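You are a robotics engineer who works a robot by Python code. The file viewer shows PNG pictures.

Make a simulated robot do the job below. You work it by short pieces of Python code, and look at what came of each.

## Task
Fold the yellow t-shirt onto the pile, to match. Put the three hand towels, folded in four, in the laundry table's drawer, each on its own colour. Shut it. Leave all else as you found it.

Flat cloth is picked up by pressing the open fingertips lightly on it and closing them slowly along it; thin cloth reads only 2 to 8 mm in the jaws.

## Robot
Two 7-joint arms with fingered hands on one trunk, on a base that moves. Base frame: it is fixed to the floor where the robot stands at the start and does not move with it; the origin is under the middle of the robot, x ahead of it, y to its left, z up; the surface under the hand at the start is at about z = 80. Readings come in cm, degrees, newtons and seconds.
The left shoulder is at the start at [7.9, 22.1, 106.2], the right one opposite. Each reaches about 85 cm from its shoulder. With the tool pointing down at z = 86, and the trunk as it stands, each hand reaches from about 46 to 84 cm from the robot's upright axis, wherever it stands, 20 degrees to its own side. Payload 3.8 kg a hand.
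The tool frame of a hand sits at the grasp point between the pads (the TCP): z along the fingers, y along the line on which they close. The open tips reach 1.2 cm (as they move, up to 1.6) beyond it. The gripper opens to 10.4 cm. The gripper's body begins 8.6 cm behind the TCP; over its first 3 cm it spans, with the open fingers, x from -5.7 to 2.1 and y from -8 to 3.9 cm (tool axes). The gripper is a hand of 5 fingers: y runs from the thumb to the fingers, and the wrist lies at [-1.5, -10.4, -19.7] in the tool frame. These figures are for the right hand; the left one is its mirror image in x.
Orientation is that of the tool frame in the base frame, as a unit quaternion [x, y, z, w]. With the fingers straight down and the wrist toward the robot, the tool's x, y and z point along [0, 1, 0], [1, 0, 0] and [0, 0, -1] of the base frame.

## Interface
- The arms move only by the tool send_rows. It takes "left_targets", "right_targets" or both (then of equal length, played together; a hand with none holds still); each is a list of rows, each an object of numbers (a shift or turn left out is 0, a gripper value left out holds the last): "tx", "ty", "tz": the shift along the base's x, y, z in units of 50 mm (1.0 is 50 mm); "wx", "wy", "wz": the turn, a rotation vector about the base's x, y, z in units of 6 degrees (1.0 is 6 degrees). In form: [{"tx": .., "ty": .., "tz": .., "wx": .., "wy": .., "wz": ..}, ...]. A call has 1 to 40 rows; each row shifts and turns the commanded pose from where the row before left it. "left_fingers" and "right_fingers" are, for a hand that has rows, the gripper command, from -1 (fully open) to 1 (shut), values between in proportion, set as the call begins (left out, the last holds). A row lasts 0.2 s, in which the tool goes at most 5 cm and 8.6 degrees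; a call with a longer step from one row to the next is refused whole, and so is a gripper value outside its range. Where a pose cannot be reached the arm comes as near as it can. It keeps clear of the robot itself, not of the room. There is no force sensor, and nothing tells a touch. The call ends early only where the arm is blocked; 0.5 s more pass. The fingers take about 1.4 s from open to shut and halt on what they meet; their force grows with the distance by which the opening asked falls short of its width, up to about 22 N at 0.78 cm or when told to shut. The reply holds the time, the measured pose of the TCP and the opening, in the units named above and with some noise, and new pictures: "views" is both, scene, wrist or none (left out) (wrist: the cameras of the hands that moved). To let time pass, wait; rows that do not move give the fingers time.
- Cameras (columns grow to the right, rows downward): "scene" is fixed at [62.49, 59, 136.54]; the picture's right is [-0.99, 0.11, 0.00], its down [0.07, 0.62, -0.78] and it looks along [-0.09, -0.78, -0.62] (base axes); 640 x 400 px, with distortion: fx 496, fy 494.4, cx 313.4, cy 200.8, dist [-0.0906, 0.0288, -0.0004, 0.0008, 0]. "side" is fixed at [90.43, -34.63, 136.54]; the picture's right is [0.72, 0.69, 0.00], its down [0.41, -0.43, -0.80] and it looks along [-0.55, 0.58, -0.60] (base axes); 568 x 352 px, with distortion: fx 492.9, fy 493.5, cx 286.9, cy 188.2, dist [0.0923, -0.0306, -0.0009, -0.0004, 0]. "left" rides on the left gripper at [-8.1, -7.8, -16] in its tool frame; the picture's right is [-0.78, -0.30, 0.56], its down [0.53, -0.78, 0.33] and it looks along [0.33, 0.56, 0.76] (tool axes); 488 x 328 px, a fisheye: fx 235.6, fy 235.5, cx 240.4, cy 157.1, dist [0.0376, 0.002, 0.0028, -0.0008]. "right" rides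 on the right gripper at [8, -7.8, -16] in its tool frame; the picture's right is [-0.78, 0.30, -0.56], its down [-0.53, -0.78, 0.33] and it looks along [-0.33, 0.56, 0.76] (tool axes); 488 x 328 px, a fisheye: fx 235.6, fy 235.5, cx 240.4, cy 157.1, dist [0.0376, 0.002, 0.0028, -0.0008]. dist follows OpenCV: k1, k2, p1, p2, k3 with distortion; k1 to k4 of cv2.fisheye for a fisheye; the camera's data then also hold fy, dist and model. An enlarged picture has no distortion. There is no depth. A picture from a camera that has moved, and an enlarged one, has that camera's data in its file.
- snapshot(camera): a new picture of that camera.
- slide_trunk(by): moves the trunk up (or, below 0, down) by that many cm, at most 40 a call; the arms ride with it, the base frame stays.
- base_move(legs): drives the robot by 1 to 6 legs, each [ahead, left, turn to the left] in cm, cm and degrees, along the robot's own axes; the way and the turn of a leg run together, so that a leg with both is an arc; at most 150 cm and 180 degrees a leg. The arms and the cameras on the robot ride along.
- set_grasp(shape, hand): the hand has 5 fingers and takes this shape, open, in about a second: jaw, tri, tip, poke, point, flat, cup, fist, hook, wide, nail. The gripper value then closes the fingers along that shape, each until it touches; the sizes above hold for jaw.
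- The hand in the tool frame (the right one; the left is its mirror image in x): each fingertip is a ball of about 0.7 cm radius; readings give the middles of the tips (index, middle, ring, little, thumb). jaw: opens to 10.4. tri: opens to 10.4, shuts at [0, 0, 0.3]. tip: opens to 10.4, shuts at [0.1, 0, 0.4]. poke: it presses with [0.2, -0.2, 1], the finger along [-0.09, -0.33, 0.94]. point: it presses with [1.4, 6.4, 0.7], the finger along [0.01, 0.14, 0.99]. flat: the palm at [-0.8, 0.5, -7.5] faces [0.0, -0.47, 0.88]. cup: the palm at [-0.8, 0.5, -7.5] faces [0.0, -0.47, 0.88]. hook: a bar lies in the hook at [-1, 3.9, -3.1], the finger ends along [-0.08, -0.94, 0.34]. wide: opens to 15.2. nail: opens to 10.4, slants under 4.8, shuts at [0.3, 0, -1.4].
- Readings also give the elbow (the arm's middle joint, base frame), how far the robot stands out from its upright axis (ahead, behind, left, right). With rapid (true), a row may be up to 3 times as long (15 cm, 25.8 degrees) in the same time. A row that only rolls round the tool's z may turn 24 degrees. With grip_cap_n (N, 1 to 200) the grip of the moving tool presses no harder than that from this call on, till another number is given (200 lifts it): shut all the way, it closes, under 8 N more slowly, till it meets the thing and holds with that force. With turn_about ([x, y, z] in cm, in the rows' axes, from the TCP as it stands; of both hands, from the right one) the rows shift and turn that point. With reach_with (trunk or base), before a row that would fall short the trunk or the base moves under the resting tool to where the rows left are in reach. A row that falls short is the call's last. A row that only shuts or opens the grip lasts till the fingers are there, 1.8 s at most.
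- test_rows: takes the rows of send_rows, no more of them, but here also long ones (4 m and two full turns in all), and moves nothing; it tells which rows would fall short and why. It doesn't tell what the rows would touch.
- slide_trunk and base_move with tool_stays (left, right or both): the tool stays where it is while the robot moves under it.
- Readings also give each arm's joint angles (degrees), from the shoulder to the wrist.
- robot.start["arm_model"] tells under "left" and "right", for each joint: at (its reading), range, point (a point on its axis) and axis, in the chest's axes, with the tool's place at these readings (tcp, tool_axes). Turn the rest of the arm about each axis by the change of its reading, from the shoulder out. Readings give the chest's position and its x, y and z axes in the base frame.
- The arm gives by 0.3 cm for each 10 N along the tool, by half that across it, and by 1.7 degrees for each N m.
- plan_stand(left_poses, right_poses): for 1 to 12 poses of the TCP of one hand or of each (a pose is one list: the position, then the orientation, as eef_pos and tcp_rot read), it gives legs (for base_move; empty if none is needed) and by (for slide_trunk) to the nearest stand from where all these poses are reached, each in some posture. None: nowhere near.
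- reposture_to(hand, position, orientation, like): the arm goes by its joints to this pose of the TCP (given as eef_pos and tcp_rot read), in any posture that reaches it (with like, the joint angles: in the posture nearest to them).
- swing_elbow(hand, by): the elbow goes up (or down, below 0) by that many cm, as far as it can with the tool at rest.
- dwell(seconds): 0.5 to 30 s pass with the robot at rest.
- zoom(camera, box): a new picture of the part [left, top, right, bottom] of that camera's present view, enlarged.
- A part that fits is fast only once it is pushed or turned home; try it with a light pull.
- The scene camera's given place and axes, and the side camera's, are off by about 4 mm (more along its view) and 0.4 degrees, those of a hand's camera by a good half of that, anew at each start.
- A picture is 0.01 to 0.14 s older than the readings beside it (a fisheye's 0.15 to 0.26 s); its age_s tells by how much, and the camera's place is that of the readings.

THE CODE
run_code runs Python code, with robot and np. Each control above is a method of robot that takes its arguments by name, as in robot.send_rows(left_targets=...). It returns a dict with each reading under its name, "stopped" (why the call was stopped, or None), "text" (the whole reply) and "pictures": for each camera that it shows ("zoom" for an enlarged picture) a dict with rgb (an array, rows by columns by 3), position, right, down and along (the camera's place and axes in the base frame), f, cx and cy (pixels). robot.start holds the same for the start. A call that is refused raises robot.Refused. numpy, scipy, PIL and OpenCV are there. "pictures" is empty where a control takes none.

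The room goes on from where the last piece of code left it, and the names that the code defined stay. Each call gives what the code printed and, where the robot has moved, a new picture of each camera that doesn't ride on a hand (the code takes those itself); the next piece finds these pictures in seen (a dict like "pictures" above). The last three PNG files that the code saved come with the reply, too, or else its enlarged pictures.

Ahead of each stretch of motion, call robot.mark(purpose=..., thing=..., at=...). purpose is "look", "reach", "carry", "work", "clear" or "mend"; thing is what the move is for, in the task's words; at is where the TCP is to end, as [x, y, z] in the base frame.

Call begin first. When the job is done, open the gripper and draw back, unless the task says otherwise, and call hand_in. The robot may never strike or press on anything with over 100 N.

Request:
begin()

```text
The code runs in /workdir/runs/start0.
clock: 0.0
left_eef_pos: [44.56, 22.57, 101.6]
left_tcp_rot: [0.707, 0.708, 0.0, 0.0]
left_gripper_width: 10.38
left_shape: jaw
left_fingertips: [[-0.66, 5.8, 0.32], [1.06, 5.88, 0.37], [2.83, 5.98, 0.0], [4.25, 5.7, -1.89], [-0.03, -5.92, 0.26]]
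left_joint angles: [68.4, 53.3, -17.9, 132.9, 64.9, -115.1, 48.7]
left_elbow: [24.31, 44.98, 97.89]
right_eef_pos: [52.26, -16.08, 97.05]
right_tcp_rot: [0.707, 0.707, 0.0, -0.001]
right_gripper_width: 10.37
right_shape: jaw
right_fingertips: [[0.64, 5.84, 0.36], [-1.12, 5.96, 0.42], [-2.85, 5.88, 0.02], [-4.28, 5.62, -1.9], [0.08, -5.91, 0.15]]
right_joint angles: [82.5, 48.6, -46.7, 121.1, -123.3, 101.5, -125.3]
right_elbow: [28.09, -42.35, 100.24]
trunk travel left (down, up): [-15.0, 30.6]
robot x, y, heading: [-0.1, -0.15, 0.1]
stands out: [59.8, 31.6, 52.9, 50.2]
chest position: [4.03, -0.05, 107.1]
chest axes: [[0.97, 0.0, -0.243], [0.0, 1.0, 0.0], [0.243, 0.0, 0.97]]
at 0 s; pictures: scene, side
```

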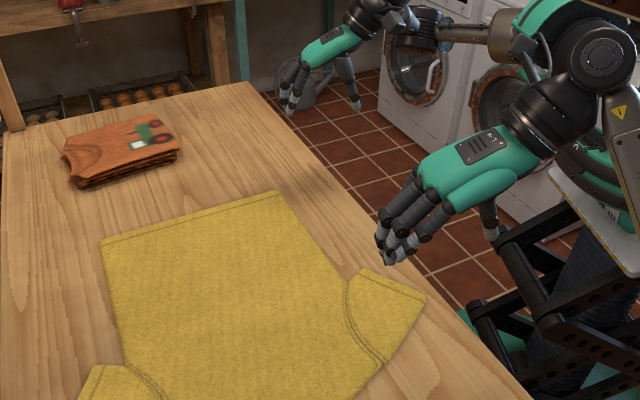

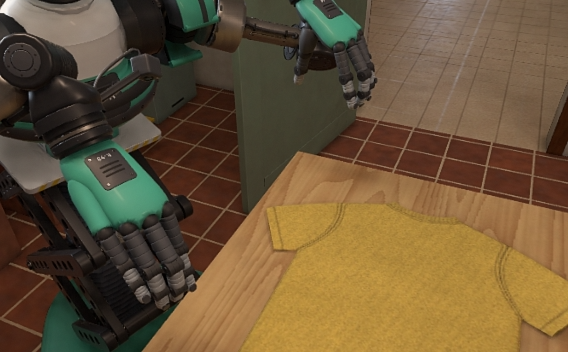

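```python
import numpy as np, cv2
from PIL import Image
print(robot.start.keys())
print(robot.start['arm_model'])
print(robot.start['text'])
for k,v in robot.start['pictures'].items():
    print(k, {a:b for a,b in v.items() if a!='rgb'})
L=robot.snapshot(camera='left'); R=robot.snapshot(camera='right')
for r in (L,R):
    for k,v in r['pictures'].items():
        print(k, {a:b for a,b in v.items() if a!='rgb'})
        Image.fromarray(v['rgb']).resize((976,656),Image.LANCZOS).save(k+'.png')
```

```text
dict_keys(['stopped', 'text', 'clock', 'left_eef_pos', 'left_tcp_rot', 'left_gripper_width', 'left_shape', 'left_fingertips', 'left_joint angles', 'left_elbow', 'right_eef_pos', 'right_tcp_rot', 'right_gripper_width', 'right_shape', 'right_fingertips', 'right_joint angles', 'right_elbow', 'trunk travel left (down, up)', 'robot x, y, heading', 'stands out', 'chest position', 'chest axes', 'pictures', 'arm_model'])
{'left': {'at': [68.41, 53.29, -17.86, 132.85, 64.87, -115.12, 48.65], 'range': [[-66.0, 170.0], [-23.0, 147.0], [-147.0, 147.0], [2.0, 144.0], [-164.0, 164.0], [-115.0, 115.0], [-172.0, 172.0]], 'point': [[3.96, 15.21, 0.02], [3.96, 22.11, 0.02], [8.83, 29.13, -1.91], [21.91, 44.98, -4.05], [24.76, 39.21, 4.76], [25.79, 24.06, 21.09], [30.06, 24.06, 17.63]], 'axis': [[0.0, -1.0, 0.0], [0.3676, 0.0, 0.93], [-0.5559, -0.8017, 0.2197], [0.5969, -0.5689, -0.5657], [-0.0461, 0.6797, -0.7321], [-0.4716, -0.6608, -0.5838], [-0.7777, -0.0003, 0.6286]], 'slides': [False, False, False, False, False, False, False], 'tcp': [40.71, 22.56, 4.49], 'tool_axes': [[-0.0004, 1.0, 0.0], [0.9701, 0.0004, 0.2428], [0.2428, 0.0001, -0.9701]]}, 'right': {'at': [82.53, 48.59, -46.68, 121.07, -123.32, 101.51, -125.34], 'range': [[-66.0, 170.0], [-23.0, 147.0], [-147.0, 147.0], [2.0, 144.0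], [-164.0, 164.0], [-115.0, 115.0], [-172.0, 172.0]], 'point': [[3.96, -15.21, 0.02], [3.96, -22.11, 0.02], [9.71, -28.68, -0.73], [24.98, -42.59, -0.68], [29.71, -35.37, 5.97], [34.2, -17.54, 18.6], [38.48, -17.54, 15.15]], 'axis': [[0.0, -1.0, 0.0], [-0.1297, 0.0, -0.9916], [0.6559, -0.75, -0.0858], [-0.4158, -0.4538, 0.7882], [0.2012, 0.7993, 0.5663], [-0.5128, 0.5785, -0.6344], [0.7777, 0.0, -0.6286]], 'slides': [False, False, False, False, False, False, False], 'tcp': [49.12, -16.04, 2.0], 'tool_axes': [[0.0, 1.0, 0.0001], [0.9701, -0.0001, 0.2428], [0.2428, 0.0001, -0.9701]]}}
clock: 0.0
left_eef_pos: [44.56, 22.57, 101.6]
left_tcp_rot: [0.707, 0.708, 0.0, 0.0]
left_gripper_width: 10.38
left_shape: jaw
left_fingertips: [[-0.66, 5.8, 0.32], [1.06, 5.88, 0.37], [2.83, 5.98, 0.0], [4.25, 5.7, -1.89], [-0.03, -5.92, 0.26]]
left_joint angles: [68.4, 53.3, -17.9, 132.9, 64.9, -115.1, 48.7]
left_elbow: [24.31, 44.98, 97.89]
right_eef_pos: [52.26, -16.08, 97.05]
right_tcp_rot: [0.707, 0.707, 0.0, -0.001]
right_gripper_width: 10.37
right_shape: jaw
right_fingertips: [[0.64, 5.84, 0.36], [-1.12, 5.96, 0.42], [-2.85, 5.88, 0.02], [-4.28, 5.62, -1.9], [0.08, -5.91, 0.15]]
right_joint angles: [82.5, 48.6, -46.7, 121.1, -123.3, 101.5, -125.3]
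right_elbow: [28.09, -42.35, 100.24]
trunk travel left (down, up): [-15.0, 30.6]
robot x, y, heading: [-0.1, -0.15, 0.1]
stands out: [59.8, 31.6, 52.9, 50.2]
chest position: [4.03, -0.05, 107.1]
chest axes: [[0.97, 0.0, -0.243], [0.0, 1.0, 0.0], [0.243, 0.0, 0.97]]
scene {'position': array([ 62.49,  59.  , 136.54]), 'right': array([-0.9937,  0.1118,  0.    ]), 'down': array([ 0.0693,  0.6161, -0.7846]), 'along': array([-0.0877, -0.7797, -0.62  ]), 'f': 496.0, 'cx': 313.4, 'cy': 200.8, 'fy': 494.4, 'dist': array([-0.0906,  0.0288, -0.0004,  0.0008,  0.    ]), 'model': 'radial', 'age_s': 0.048}
right {'position': array([ 44.51,  -8.12, 113.18]), 'right': array([ 0.2954, -0.7773,  0.5555]), 'down': array([-0.7771, -0.5336, -0.3335]), 'along': array([ 0.5557, -0.3332, -0.7617]), 'f': 235.6, 'cx': 240.4, 'cy': 157.1, 'fy': 235.5, 'dist': array([ 0.0376,  0.002 ,  0.0028, -0.0008]), 'model': 'fisheye', 'age_s': 0.195}
left {'position': array([ 36.86,  14.54, 117.53]), 'right': array([-0.2943, -0.7764, -0.5573]), 'down': array([-0.7769,  0.5339, -0.3337]), 'along': array([ 0.5566,  0.3348, -0.7604]), 'f': 235.6, 'cx': 240.4, 'cy': 157.1, 'fy': 235.5, 'dist': array([ 0.0376,  0.002 ,  0.0028, -0.0008]), 'model': 'fisheye', 'age_s': 0.239}
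side {'position': array([ 90.43, -34.63, 136.54]), 'right': array([0.724 , 0.6898, 0.    ]), 'down': array([ 0.4135, -0.434 , -0.8004]), 'along': array([-0.5521,  0.5795, -0.5995]), 'f': 492.9, 'cx': 286.9, 'cy': 188.2, 'fy': 493.5, 'dist': array([ 0.0923, -0.0306, -0.0009, -0.0004,  0.    ]), 'model': 'radial', 'age_s': 0.088}
left {'position': array([ 36.86,  14.54, 117.53]), 'right': array([-0.2943, -0.7764, -0.5573]), 'down': array([-0.7769,  0.5339, -0.3337]), 'along': array([ 0.5566,  0.3348, -0.7604]), 'f': 235.6, 'cx': 240.4, 'cy': 157.1, 'fy': 235.5, 'dist': array([ 0.0376,  0.002 ,  0.0028, -0.0008]), 'model': 'fisheye', 'age_s': 0.239}
right {'position': array([ 44.51,  -8.12, 113.18]), 'right': array([ 0.2954, -0.7773,  0.5555]), 'down': array([-0.7771, -0.5336, -0.3335]), 'along': array([ 0.5557, -0.3332, -0.7617]), 'f': 235.6, 'cx': 240.4, 'cy': 157.1, 'fy': 235.5, 'dist': array([ 0.0376,  0.002 ,  0.0028, -0.0008]), 'model': 'fisheye', 'age_s': 0.195}
at 0 s; pictures: left.png, right.png
```

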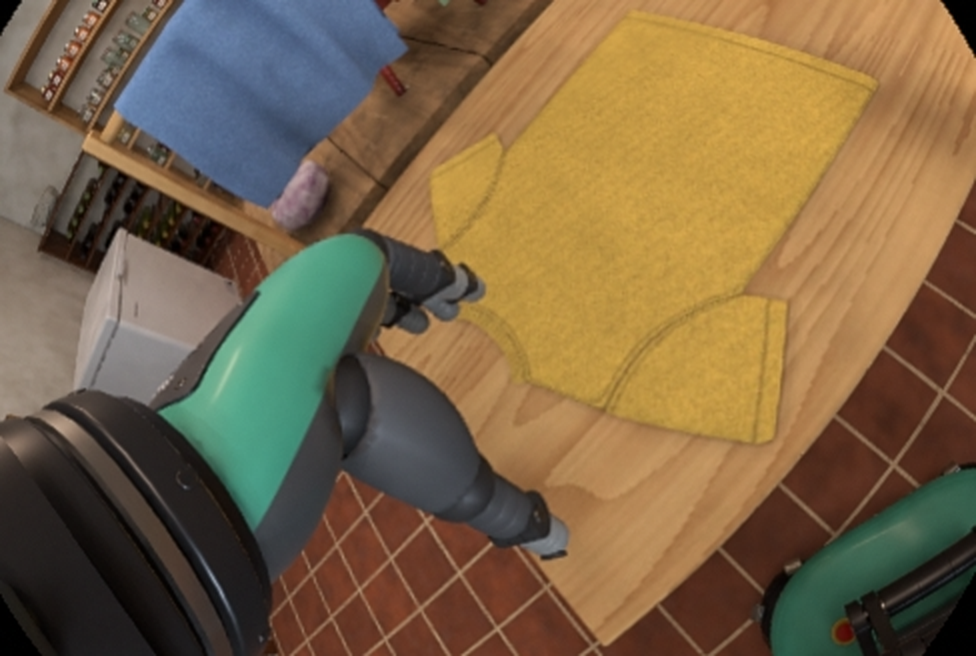

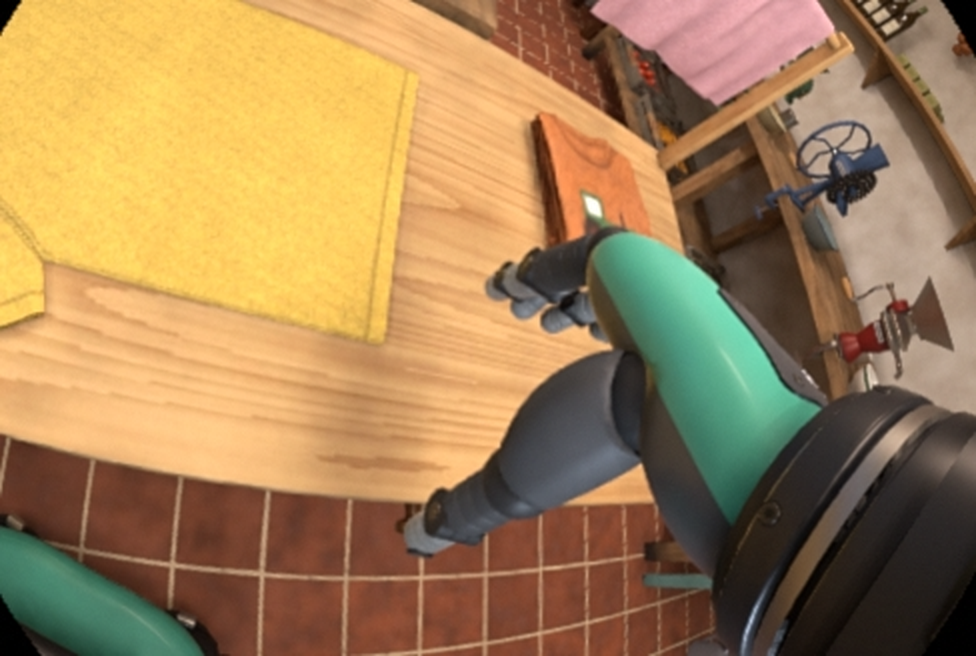

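```python
def save(rgb,name,s=1):
    im=Image.fromarray(rgb)
    if s!=1: im=im.resize((int(im.width*s),int(im.height*s)),Image.LANCZOS)
    im.save(name)
def ray(c,u,v):
    x=(u-c['cx'])/c['f']; y=(v-c['cy'])/c.get('fy',c['f'])
    d=c.get('dist',None); m=c.get('model',None)
    if m=='fisheye':
        td=np.hypot(x,y); t=td
        for _ in range(20):
            t=td/(1+d[0]*t**2+d[1]*t**4+d[2]*t**6+d[3]*t**8)
        s=np.sin(t)/max(td,1e-9); w=np.array([x*s,y*s,np.cos(t)])
    else:
        if d is not None and len(d):
            K=np.eye(3)
            p=cv2.undistortPoints(np.array([[[x,y]]],float),K,np.array(d,float))[0,0]; x,y=p
        w=np.array([x,y,1.])
    r=w[0]*np.array(c['right'])+w[1]*np.array(c['down'])+w[2]*np.array(c['along'])
    return r/np.linalg.norm(r)
def onz(c,u,v,z=80):
    r=ray(c,u,v); p=np.array(c['position'],float); return p+r*(z-p[2])/r[2]
def proj(c,P):
    P=np.asarray(P,float); d=P-np.array(c['position'])
    X=d@np.array(c['right']);Y=d@np.array(c['down']);Z=d@np.array(c['along'])
    k=c.get('dist',None); m=c.get('model',None)
    if m=='fisheye':
        r=np.hypot(X,Y); t=np.arctan2(r,Z)
        td=t*(1+k[0]*t**2+k[1]*t**4+k[2]*t**6+k[3]*t**8)
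        x=X/np.maximum(r,1e-9)*td; y=Y/np.maximum(r,1e-9)*td
        bad=t>1.6
    else:
        Zs=np.where(Z>1e-3,Z,1e-3)
        x=X/Zs;y=Y/Zs; bad=(Z<=1e-3)|(x*x+y*y>1.5)
        if k is not None and len(k):
            r2=x*x+y*y; a=1+k[0]*r2+k[1]*r2**2+k[4]*r2**3
            x,y=x*a+2*k[2]*x*y+k[3]*(r2+2*x*x), y*a+k[2]*(r2+2*y*y)+2*k[3]*x*y
    u=x*c['f']+c['cx']; v=y*c.get('fy',c['f'])+c['cy']
    return np.stack([np.where(bad,-1e4,u),np.where(bad,-1e4,v)],-1)
def tri(obs):
    A=np.zeros((3,3));b=np.zeros(3);rs=[]
    for c,u,v in obs:
        r=ray(c,u,v);M=np.eye(3)-np.outer(r,r);A+=M;b+=M@np.array(c['position']);rs.append((M,np.array(c['position'])))
    P=np.linalg.solve(A,b)
    return P,[round(float(np.linalg.norm(M@(P-p))),2) for M,p in rs]
def top(c,x0,x1,y0,y1,z=80,s=10,grid=10,name=None):
    # picture: up = +x, left=+y
    xs=x1-(np.arange(int((x1-x0)*s))+.5)/s; ys=y1-(np.arange(int((y1-y0)*s))+.5)/s
    Y,X=np.meshgrid(ys,xs); uv=proj(c,np.stack([X,Y,np.full_like(X,z)],-1)).astype(np.float32)
    im=cv2.remap(np.ascontiguousarray(c['rgb']),uv[...,0],uv[...,1],cv2.INTER_CUBIC)
    if grid:
        ov=im.copy()
        for x in np.arange(np.ceil(x0/grid)*grid,x1+.01,grid):
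            r=int((x1-x)*s); cv2.line(ov,(0,r),(im.shape[1],r),(0,255,255),1)
        for y in np.arange(np.ceil(y0/grid)*grid,y1+.01,grid):
            r=int((y1-y)*s); cv2.line(ov,(r,0),(r,im.shape[0]),(0,255,255),1)
        im=cv2.addWeighted(im,.7,ov,.3,0)
        for x in np.arange(np.ceil(x0/grid)*grid,x1+.01,grid):
            r=int((x1-x)*s);cv2.putText(im,'%g'%x,(2,r-2),0,.45,(255,255,255),1)
        for y in np.arange(np.ceil(y0/grid)*grid,y1+.01,grid):
            r=int((y1-y)*s);cv2.putText(im,'%g'%y,(r+2,12),0,.45,(255,255,255),1)
    if name: save(im,name)
    return im
S0=robot.start['pictures']
z=robot.zoom(camera='scene',box=[40,90,200,210])
save(z['pictures']['zoom']['rgb'],'z1.png')
print({a:b for a,b in z['pictures']['zoom'].items() if a!='rgb'},z['pictures']['zoom']['rgb'].shape)
a=top(S0['scene'],25,115,-65,50,name='t1.png',s=9)
b=top(S0['side'],25,115,-65,50,name='t2.png',s=9)
```

```text
{'position': array([ 62.49,  59.  , 136.54]), 'right': array([-0.9937,  0.1118,  0.    ]), 'down': array([ 0.0693,  0.6161, -0.7846]), 'along': array([-0.0877, -0.7797, -0.62  ]), 'f': 1585.7, 'cx': 953.3, 'cy': 366.2, 'age_s': 0.048} (397, 640, 3)
at 0 s; pictures: z1.png, t1.png, t2.png
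```

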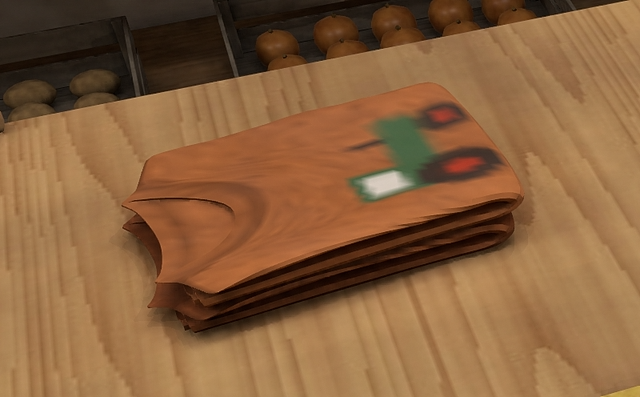

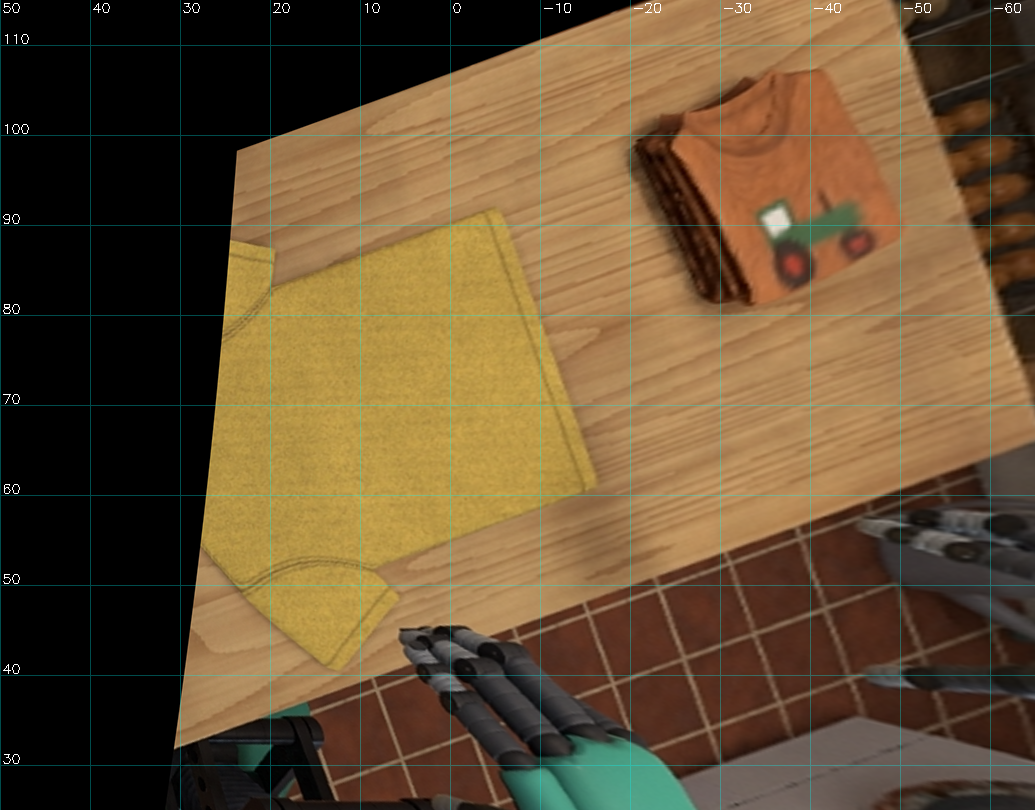

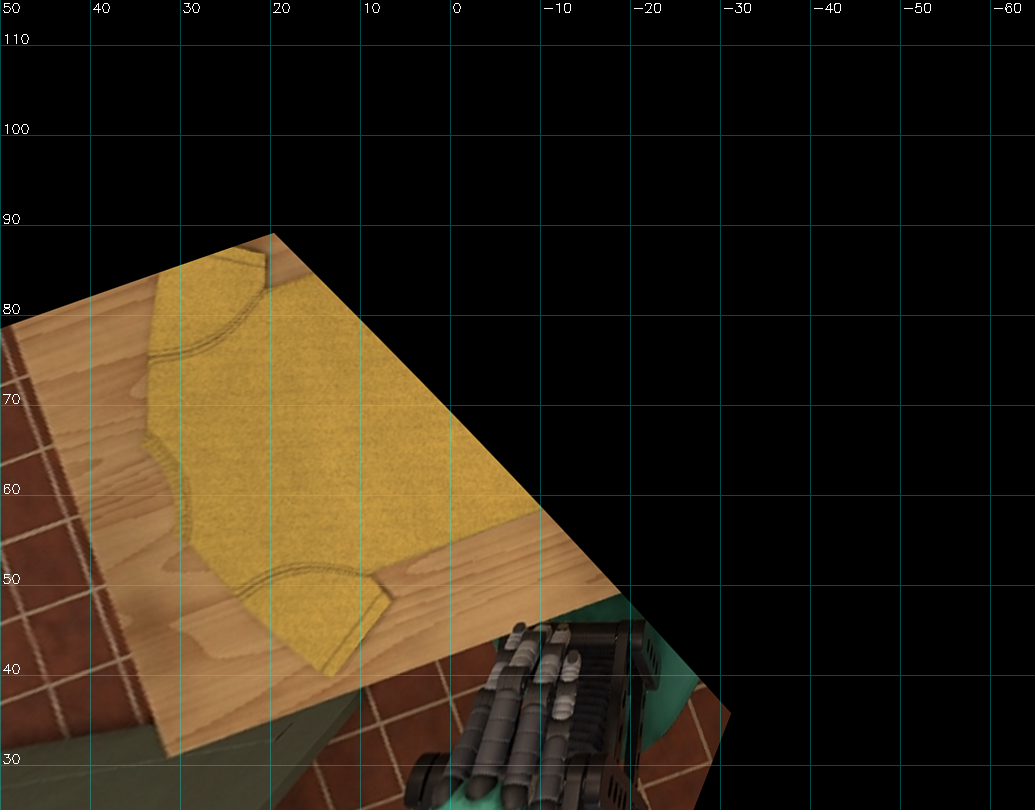

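```python
Lc=L['pictures']['left']; Rc=R['pictures']['right']
def view(c,target=None,dirv=None,fov=60,W=900,H=700,name=None,up=(0,0,1)):
    p=np.array(c['position'],float)
    a=np.array(dirv,float) if dirv is not None else np.array(target,float)-p
    a/=np.linalg.norm(a); r=np.cross(a,up); r/=np.linalg.norm(r); d=np.cross(a,r)
    f=W/2/np.tan(np.radians(fov/2))
    U,V=np.meshgrid(np.arange(W)-W/2,np.arange(H)-H/2)
    P=p+100*(a+U[...,None]/f*r+V[...,None]/f*d)
    uv=proj(c,P).astype(np.float32)
    im=cv2.remap(np.ascontiguousarray(c['rgb']),uv[...,0],uv[...,1],cv2.INTER_CUBIC)
    if name: save(im,name)
    return dict(rgb=im,position=p,right=r,down=d,along=a,f=f,cx=W/2,cy=H/2)
v1=view(Lc,dirv=[1,0.35,-0.25],fov=100,name='v1.png')
v2=view(Rc,dirv=[1,-0.6,-0.2],fov=100,name='v2.png')
a=top(Lc,25,135,-65,55,name='t1.png',s=8)
```

```text
at 0 s; pictures: v1.png, v2.png, t1.png
```

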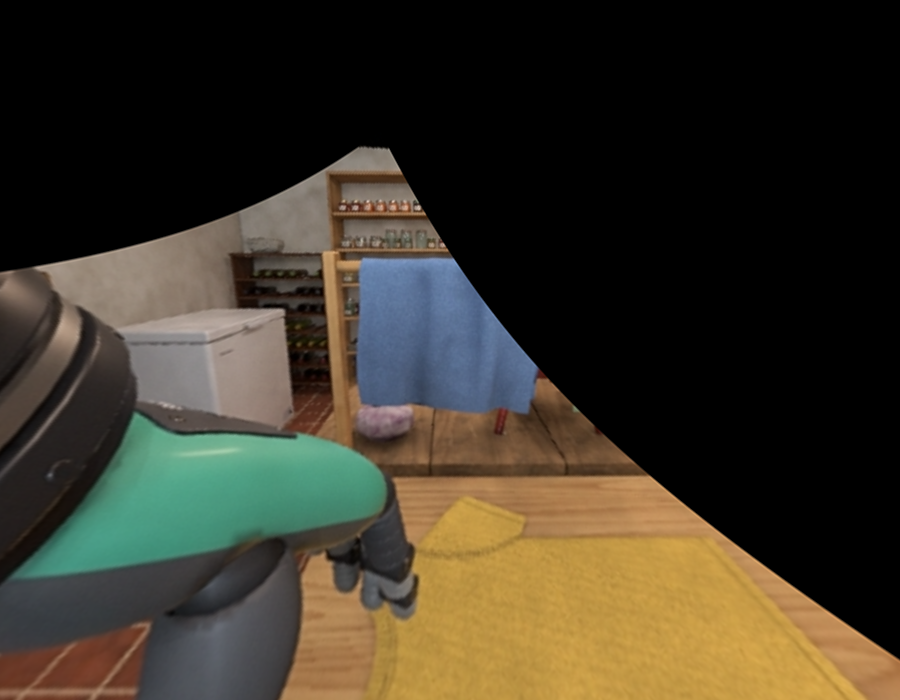

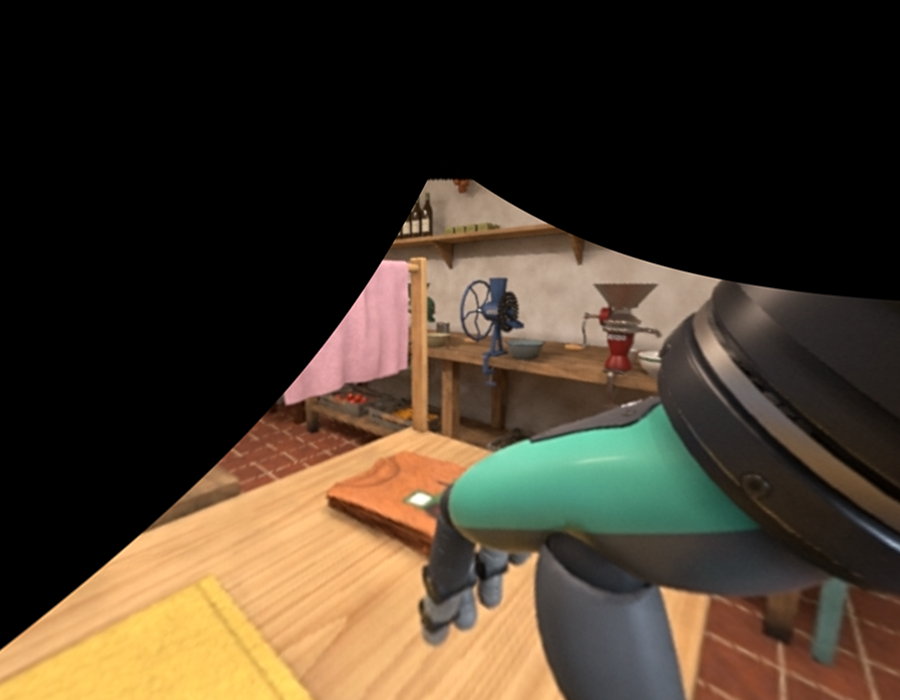

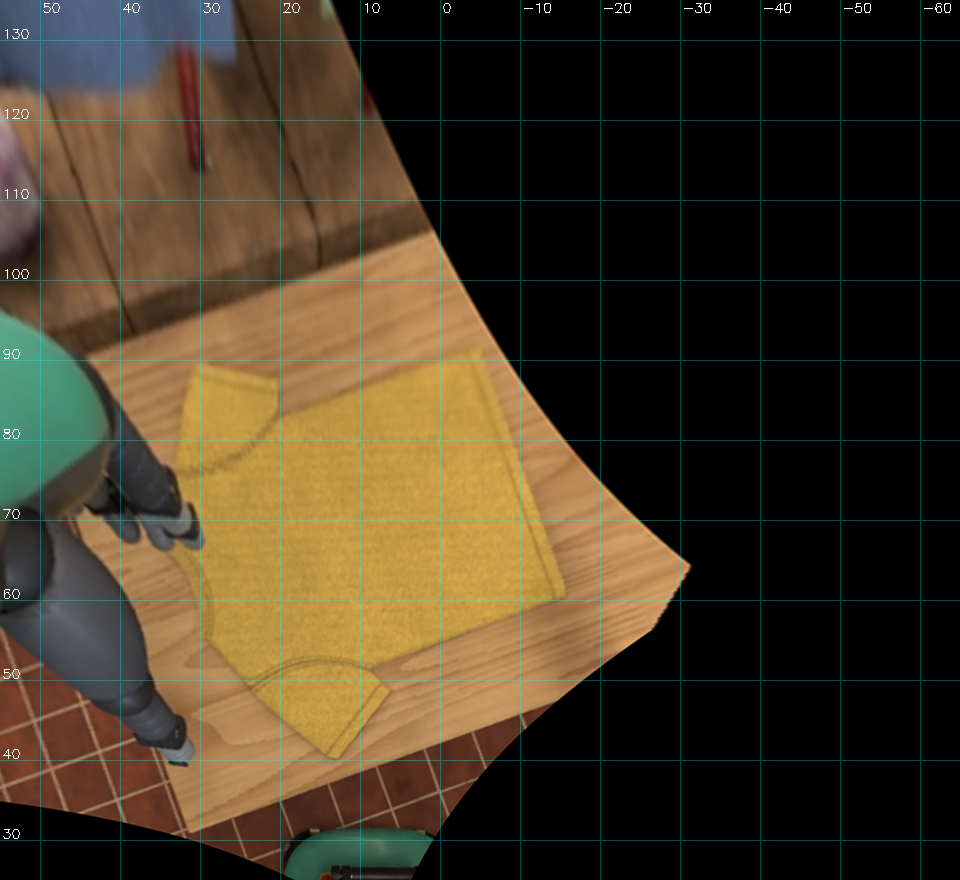

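```python
def zm(cam,box,name,s=1):
    z=robot.zoom(camera=cam,box=box)['pictures']['zoom']; save(z['rgb'],name,s); return z
z1=zm('scene',[50,105,190,195],'z1.png',1.6)
z2=zm('right',[150,210,290,310],'z2.png',1.6)
z3=zm('right',[245,40,345,135],'z3.png',1.6)
```

```text
at 0 s; pictures: z1.png, z2.png, z3.png
```

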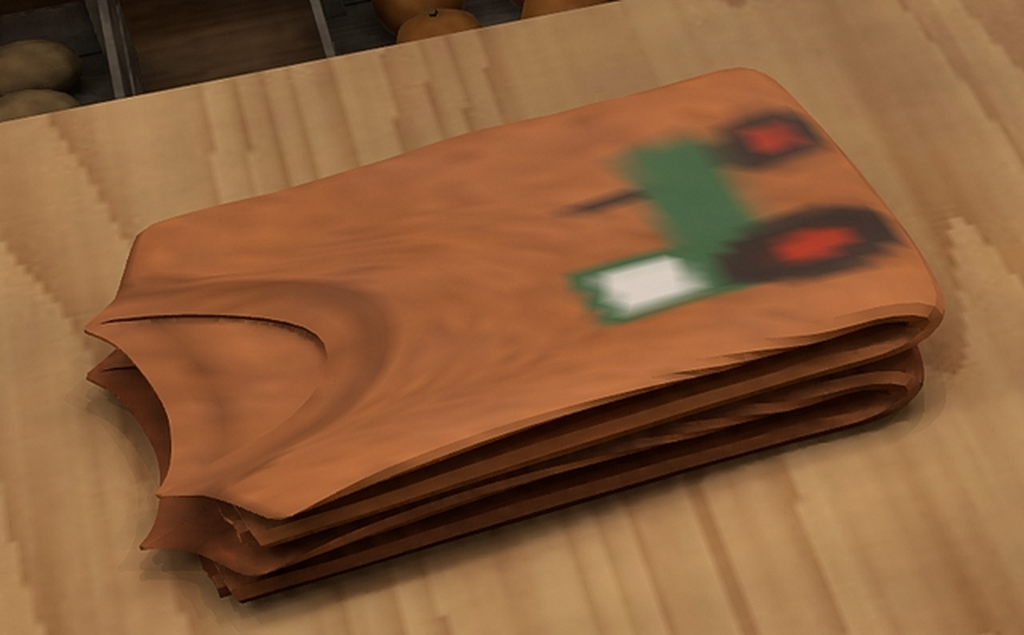

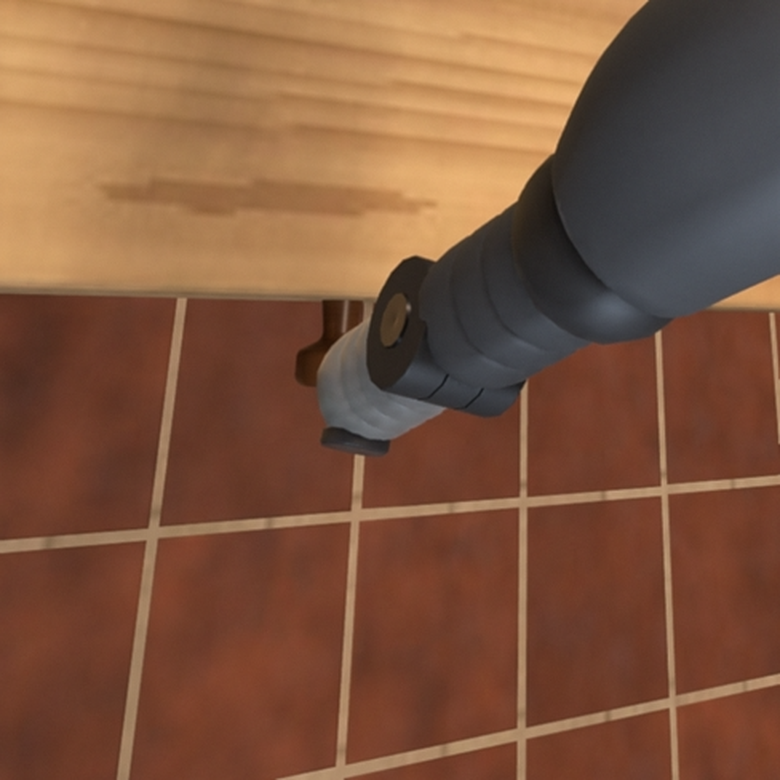

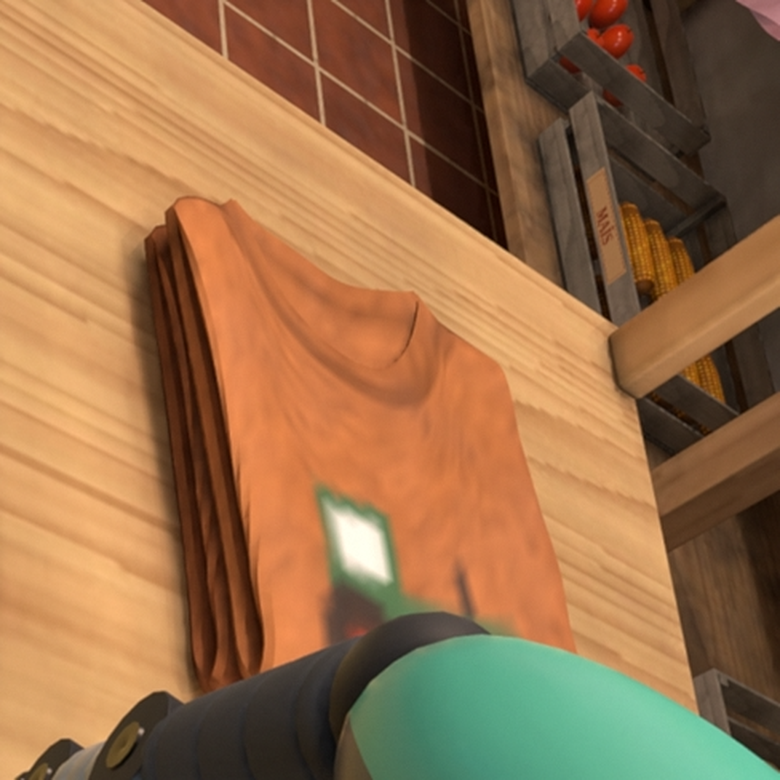

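```python
TH=np.radians(20.0)
def setT(th):
    global TH,RT
    TH=th; RT=np.array([[np.cos(th),-np.sin(th),0],[np.sin(th),np.cos(th),0],[0,0,1]])
setT(TH)
def T2B(p): return np.asarray(p,float)@RT.T
def B2T(p): return np.asarray(p,float)@RT
def camT(c):
    d=dict(c)
    for k in ('position','right','down','along'): d[k]=B2T(c[k])
    return d
sc=camT(S0['scene']); sd=camT(S0['side']); lc=camT(Lc); rc=camT(Rc)
a=top(sc,35,105,-90,25,name='t1.png',s=10,grid=5)
b=top(sd,35,105,-90,25,name='t2.png',s=10,grid=5)
c=top(lc,35,105,-90,25,s=10,grid=5); d=top(rc,35,105,-90,25,s=10,grid=5)
save(np.vstack([c,d]),'t3.png')
```

```text
at 0 s; pictures: t1.png, t2.png, t3.png
```

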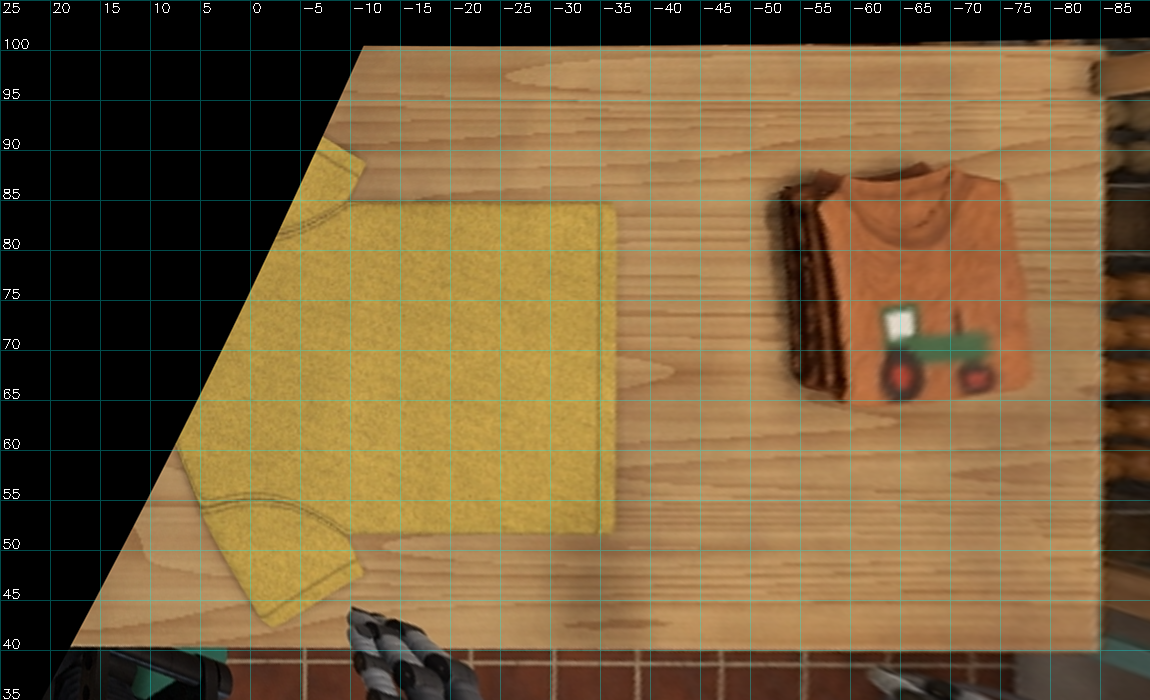

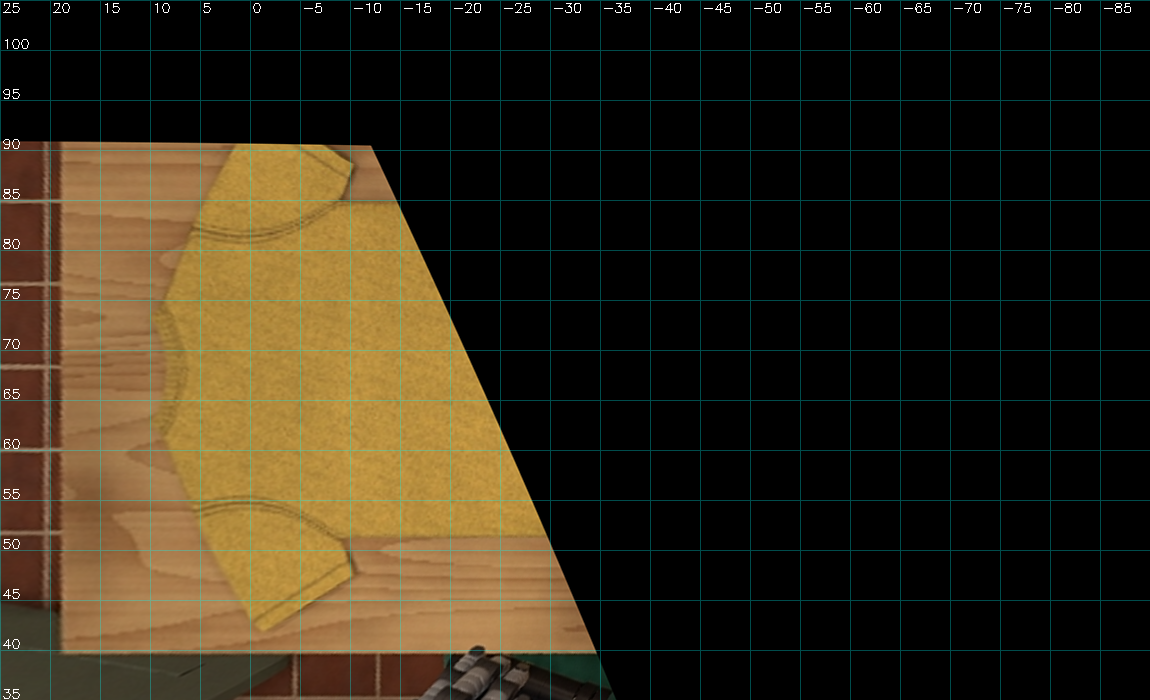

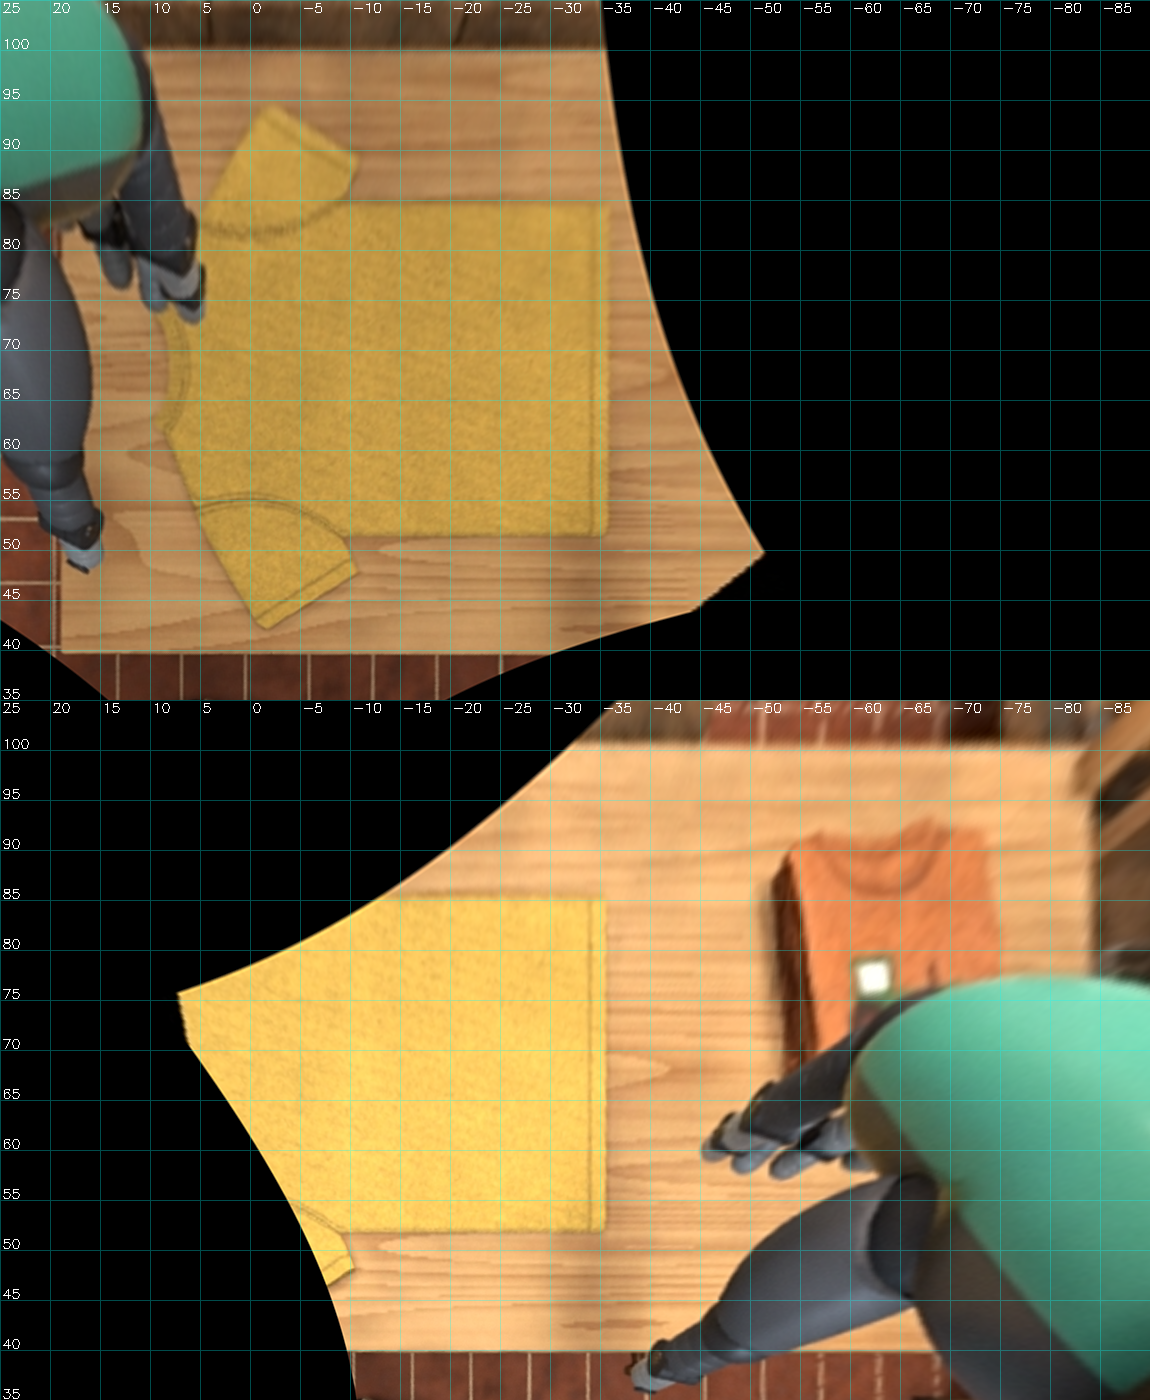

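```python
a=camT(z1); b=camT(z3)
for n,p,q in [('collar+',(158,495),(232,200)),('collar-',(85,330),(415,293)),('sh+',(285,517),(180,198)),('sh-',(140,232),(500,365)),('win',(650,283),(358,542)),('bot+',(240,600),(150,238))]:
    P,e=tri([(a,p[0]/1.6,p[1]/1.6),(b,q[0]/1.6,q[1]/1.6)]); print(n,P.round(1),e)
top(a,60,95,-80,-45,z=83.2,s=25,grid=5,name='t1.png')
top(b,60,95,-80,-45,z=83.2,s=25,grid=5,name='t2.png')
# rail
v1T=camT(v1); v2T=camT(v2)
def onu(c,px,py,u):
    r=ray(c,px,py); p=np.array(c['position'],float); return p+r*(u-p[0])/r[0]
for n,c,p in [('postL top',v1T,(331,253)),('railL',v1T,(350,266)),('blue TL',v1T,(362,259)),('blue BL',v1T,(360,403)),('blue BR',v1T,(528,413)),('postR top',v2T,(418,258)),('postR bot',v2T,(420,431)),('pink TR',v2T,(408,262)),('pink BR',v2T,(408,368)),('pink BL',v2T,(285,403))]:
    print(n,onu(c,*p,96.5).round(1))
k=camT(z2); 
for zz in (75,72,70,68,65): print('knob',zz,onz(k,335/1.6,365/1.6,zz).round(1))
```

```text
collar+ [ 86.9 -53.9  83.2] [0.09, 0.09]
collar- [ 88.  -63.7  83.2] [0.07, 0.07]
sh+ [ 83.9 -50.3  84. ] [0.09, 0.09]
sh- [ 86.  -67.8  83.8] [0.09, 0.09]
win [ 72.9 -57.9  83.9] [0.07, 0.07]
bot+ [ 85.7 -51.8  80.9] [0.05, 0.05]
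postL top [ 96.5  17.7 118.6]
railL [ 96.5  15.  116.8]
blue TL [ 96.5  13.2 117.8]
blue BL [96.5 14.7 95.5]
blue BR [ 96.5 -12.3  93.6]
postR top [ 96.5 -82.9 118.9]
postR bot [ 96.5 -82.7  80. ]
pink TR [ 96.5 -79.8 117.9]
pink BR [ 96.5 -79.3  95.5]
pink BL [ 96.5 -51.5  94.5]
knob 75 [ 37.7 -41.2  75. ]
knob 72 [ 37.6 -42.6  72. ]
knob 70 [ 37.6 -43.6  70. ]
knob 68 [ 37.5 -44.5  68. ]
knob 65 [ 37.4 -46.   65. ]
at 0 s; pictures: t1.png, t2.png
```

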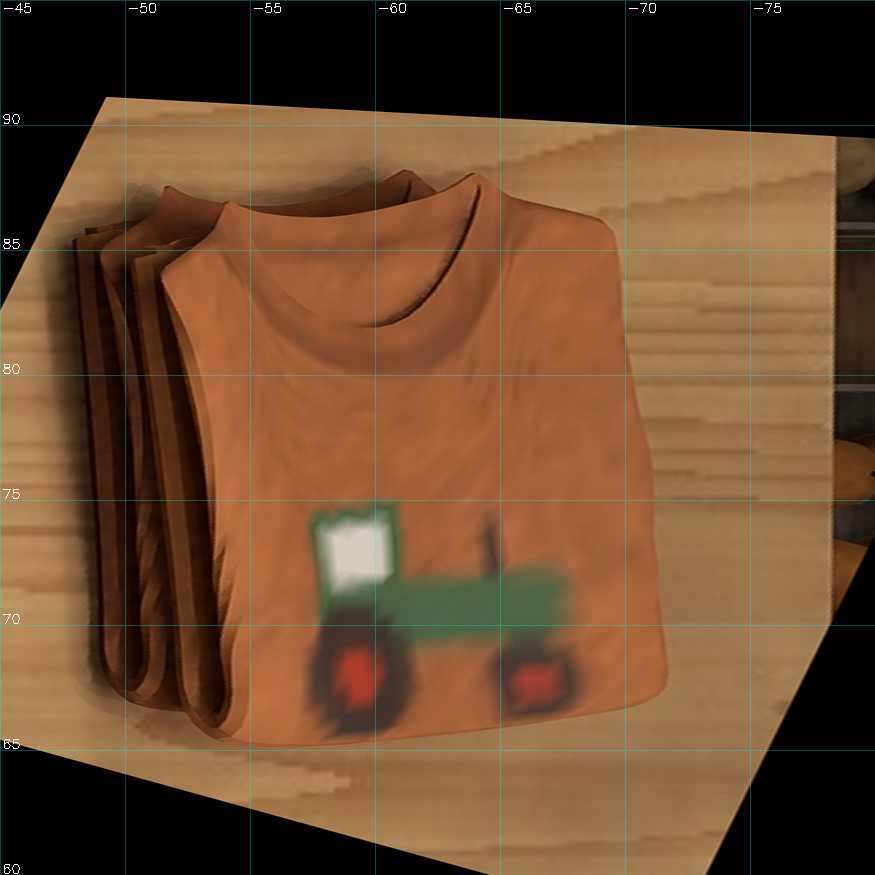

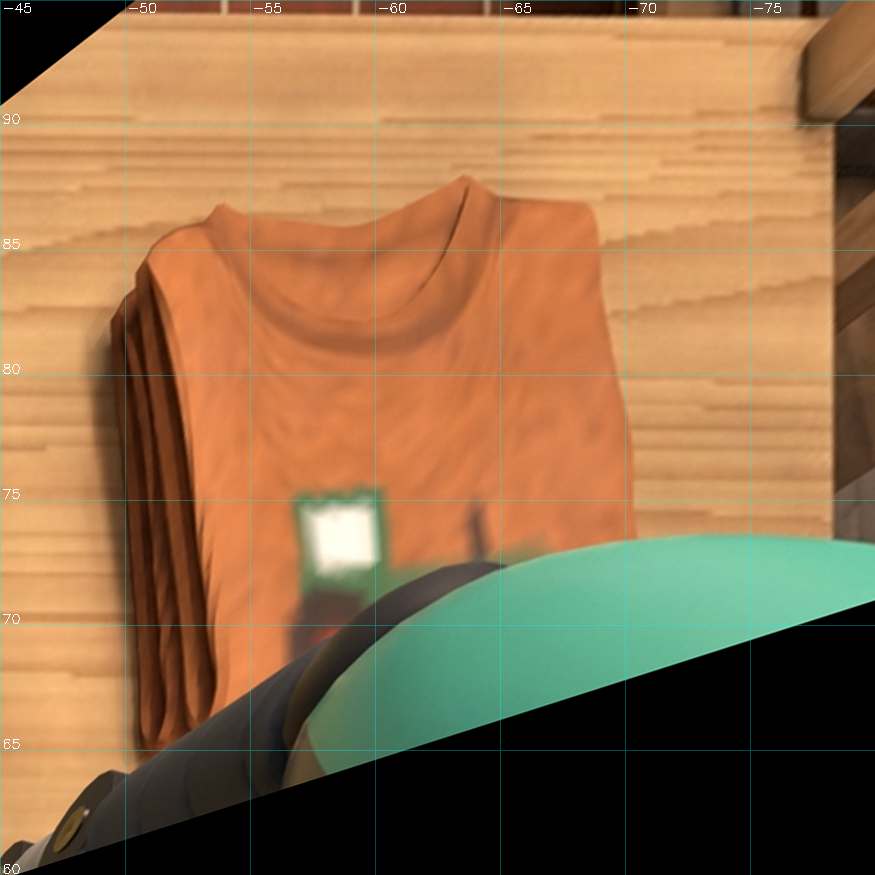

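```python
from scipy.spatial.transform import Rotation as Ro, Slerp
from scipy.optimize import least_squares
R0=np.array([[0,1,0],[1,0,0],[0,0,-1.]]).T
def ori(yaw=0,pitch=0,roll=0):
    # table frame; pitch>0: fingers tilt forward; roll about the forward axis
    return Ro.from_euler('z',yaw,degrees=True).as_matrix()@Ro.from_euler('y',-pitch,degrees=True).as_matrix()@Ro.from_euler('x',roll,degrees=True).as_matrix()@R0
def pose7(p,R): return [float(x) for x in T2B(p)]+[float(x) for x in Ro.from_matrix(RT@R).as_quat()]
AM=robot.start['arm_model']
def fk(h,q,full=False):
    m=AM[h]; Rm=np.eye(3); t=np.zeros(3); pts=[]
    for i in range(7):
        a=np.array(m['axis'][i]); a=a/np.linalg.norm(a); p=np.array(m['point'][i])
        pts.append(Rm@p+t)
        Ri=Ro.from_rotvec(a*np.radians(q[i]-m['at'][i])).as_matrix()
        t=t+Rm@(p-Ri@p); Rm=Rm@Ri
    P=Rm@np.array(m['tcp'])+t; Rr=Rm@np.array(m['tool_axes']).T
    return (P,Rr,pts) if full else (P,Rr)
def ik(h,p,R,chestp,chestR,q0):
    pc=chestR.T@(np.array(p)-chestp); Rc_=chestR.T@R; rg=np.array(AM[h]['range'])
    q0=np.clip(q0,rg[:,0]+.01,rg[:,1]-.01)
    def f(q):
        P,Rr=fk(h,q); return np.r_[P-pc,Ro.from_matrix(Rr@Rc_.T).as_rotvec()*30,(q-q0)*0.002]
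    s=least_squares(f,q0,bounds=(rg[:,0],rg[:,1]))
    return s.x,np.linalg.norm(s.fun[:6])
def chest_for(u,v,hd=0,z=107.1,pitch=14.06,x=4.13):
    Rz=Ro.from_euler('z',hd,degrees=True).as_matrix()
    return np.array([u,v,0])+Rz@np.array([x,0,z]), Rz@Ro.from_euler('y',pitch,degrees=True).as_matrix()
last=robot.start
qL=np.array(last['left_joint angles']); qR=np.array(last['right_joint angles'])
for ub in (2,6,10,14,18):
    cp,cR=chest_for(ub,-19)
    out=[]
    for h,p,yaw,q in [('left',(44.5,-4,81.3),0,qL),('right',(52,-33,81.3),0,qR),('left',(92,-4,81.3),0,qL),('right',(84,-33,81.3),0,qR)]:
        s,e=ik(h,p,ori(yaw),cp,cR,q); out.append((round(e,1),s.round().astype(int).tolist()))
    print(ub,out)
r=robot.plan_stand(left_poses=[pose7((44.5,-4,81.3),ori()),pose7((92,-4,81.3),ori())],right_poses=[pose7((52,-33,81.3),ori()),pose7((84,-33,81.3),ori())])
print(r['text'])
# base front
for zz in (15,25,35): print(zz,onz(Lc,765/2,610/2,zz).round(1),onz(Lc,960/2,470/2,zz).round(1),onz(Rc,205/2,630/2,zz).round(1),onz(Rc,10/2,522/2,zz).round(1))
print(tri([(Lc,793/2,568/2),(Rc,10/2,521/2)]))
```

```text
2 [(np.float64(0.0), [42, 55, -41, 144, 31, -94, 62]), (np.float64(0.0), [65, 53, -58, 128, -142, 86, -116]), (np.float64(8.3), [95, 0, -49, 11, 40, -44, 12]), (np.float64(1.6), [96, -1, -58, 11, -132, 50, -166])]
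6 [(np.float64(3.1), [28, 37, -28, 144, 20, -106, 47]), (np.float64(0.0), [63, 57, -59, 136, -143, 88, -112]), (np.float64(4.9), [95, 0, -48, 11, 40, -47, 12]), (np.float64(0.0), [88, 13, -60, 41, -136, 61, -154])]
10 [(np.float64(6.3), [23, 25, -27, 144, 9, -113, 38]), (np.float64(0.0), [61, 61, -60, 144, -145, 90, -107]), (np.float64(1.5), [95, -1, -47, 11, 39, -51, 11]), (np.float64(0.0), [83, 22, -60, 62, -138, 68, -145])]
14 [(np.float64(9.3), [39, 38, -44, 144, 22, -115, 59]), (np.float64(3.2), [68, 59, -67, 144, -142, 93, -104]), (np.float64(0.0), [84, 11, -47, 42, 35, -64, 22]), (np.float64(0.0), [79, 29, -60, 77, -139, 72, -139])]
18 [(np.float64(12.0), [70, 41, -77, 144, 37, -115, 88]), (np.float64(6.3), [89, 57, -88, 144, -135, 92, -93]), (np.float64(0.0), [77, 19, -47, 63, 34, -71, 29]), (np.float64(0.0), [76, 35, -59, 89, -140, 76, -134])]
legs: None
by: None
15 [15.4 25.9 15. ] [ 19.9 -20.   15. ] [ 20.9 -21.7  15. ] [20.9 19.2 15. ]
25 [17.5 24.8 25. ] [ 21.5 -16.7  25. ] [ 23.3 -20.3  25. ] [23.3 16.4 25. ]
35 [19.6 23.7 35. ] [ 23.2 -13.3  35. ] [ 25.7 -18.9  35. ] [25.7 13.6 35. ]
(array([22.00521414, 17.56915682, 20.67783487]), [0.41, 0.41])
at 0 s; pictures: scene, side
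```

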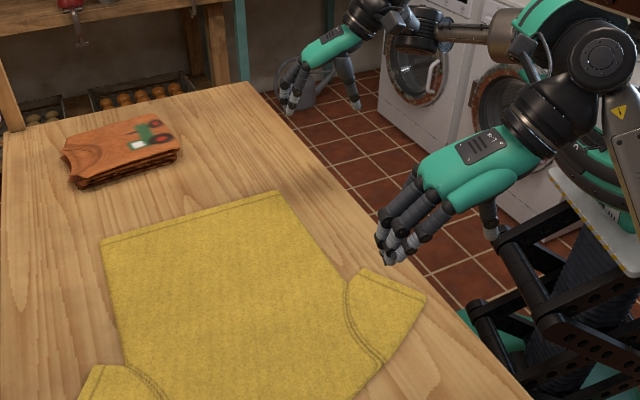

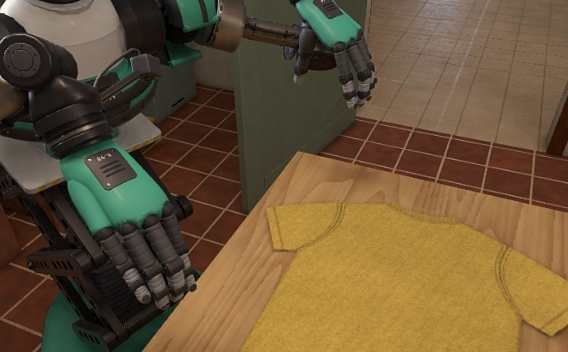

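```python
a=top(sc,-140,110,-220,130,z=0,s=3,grid=20); b=top(sd,-140,110,-220,130,z=0,s=3,grid=20)
m=(a.astype(int).sum(2)>b.astype(int).sum(2))[...,None]
save(np.where(m,a,b),'t1.png')
z4=zm('side',[0,100,260,352],'z1.png',1.5)
z5=zm('scene',[420,150,640,400],'z2.png',1.5)
```

```text
at 0 s; pictures: t1.png, z1.png, z2.png
```

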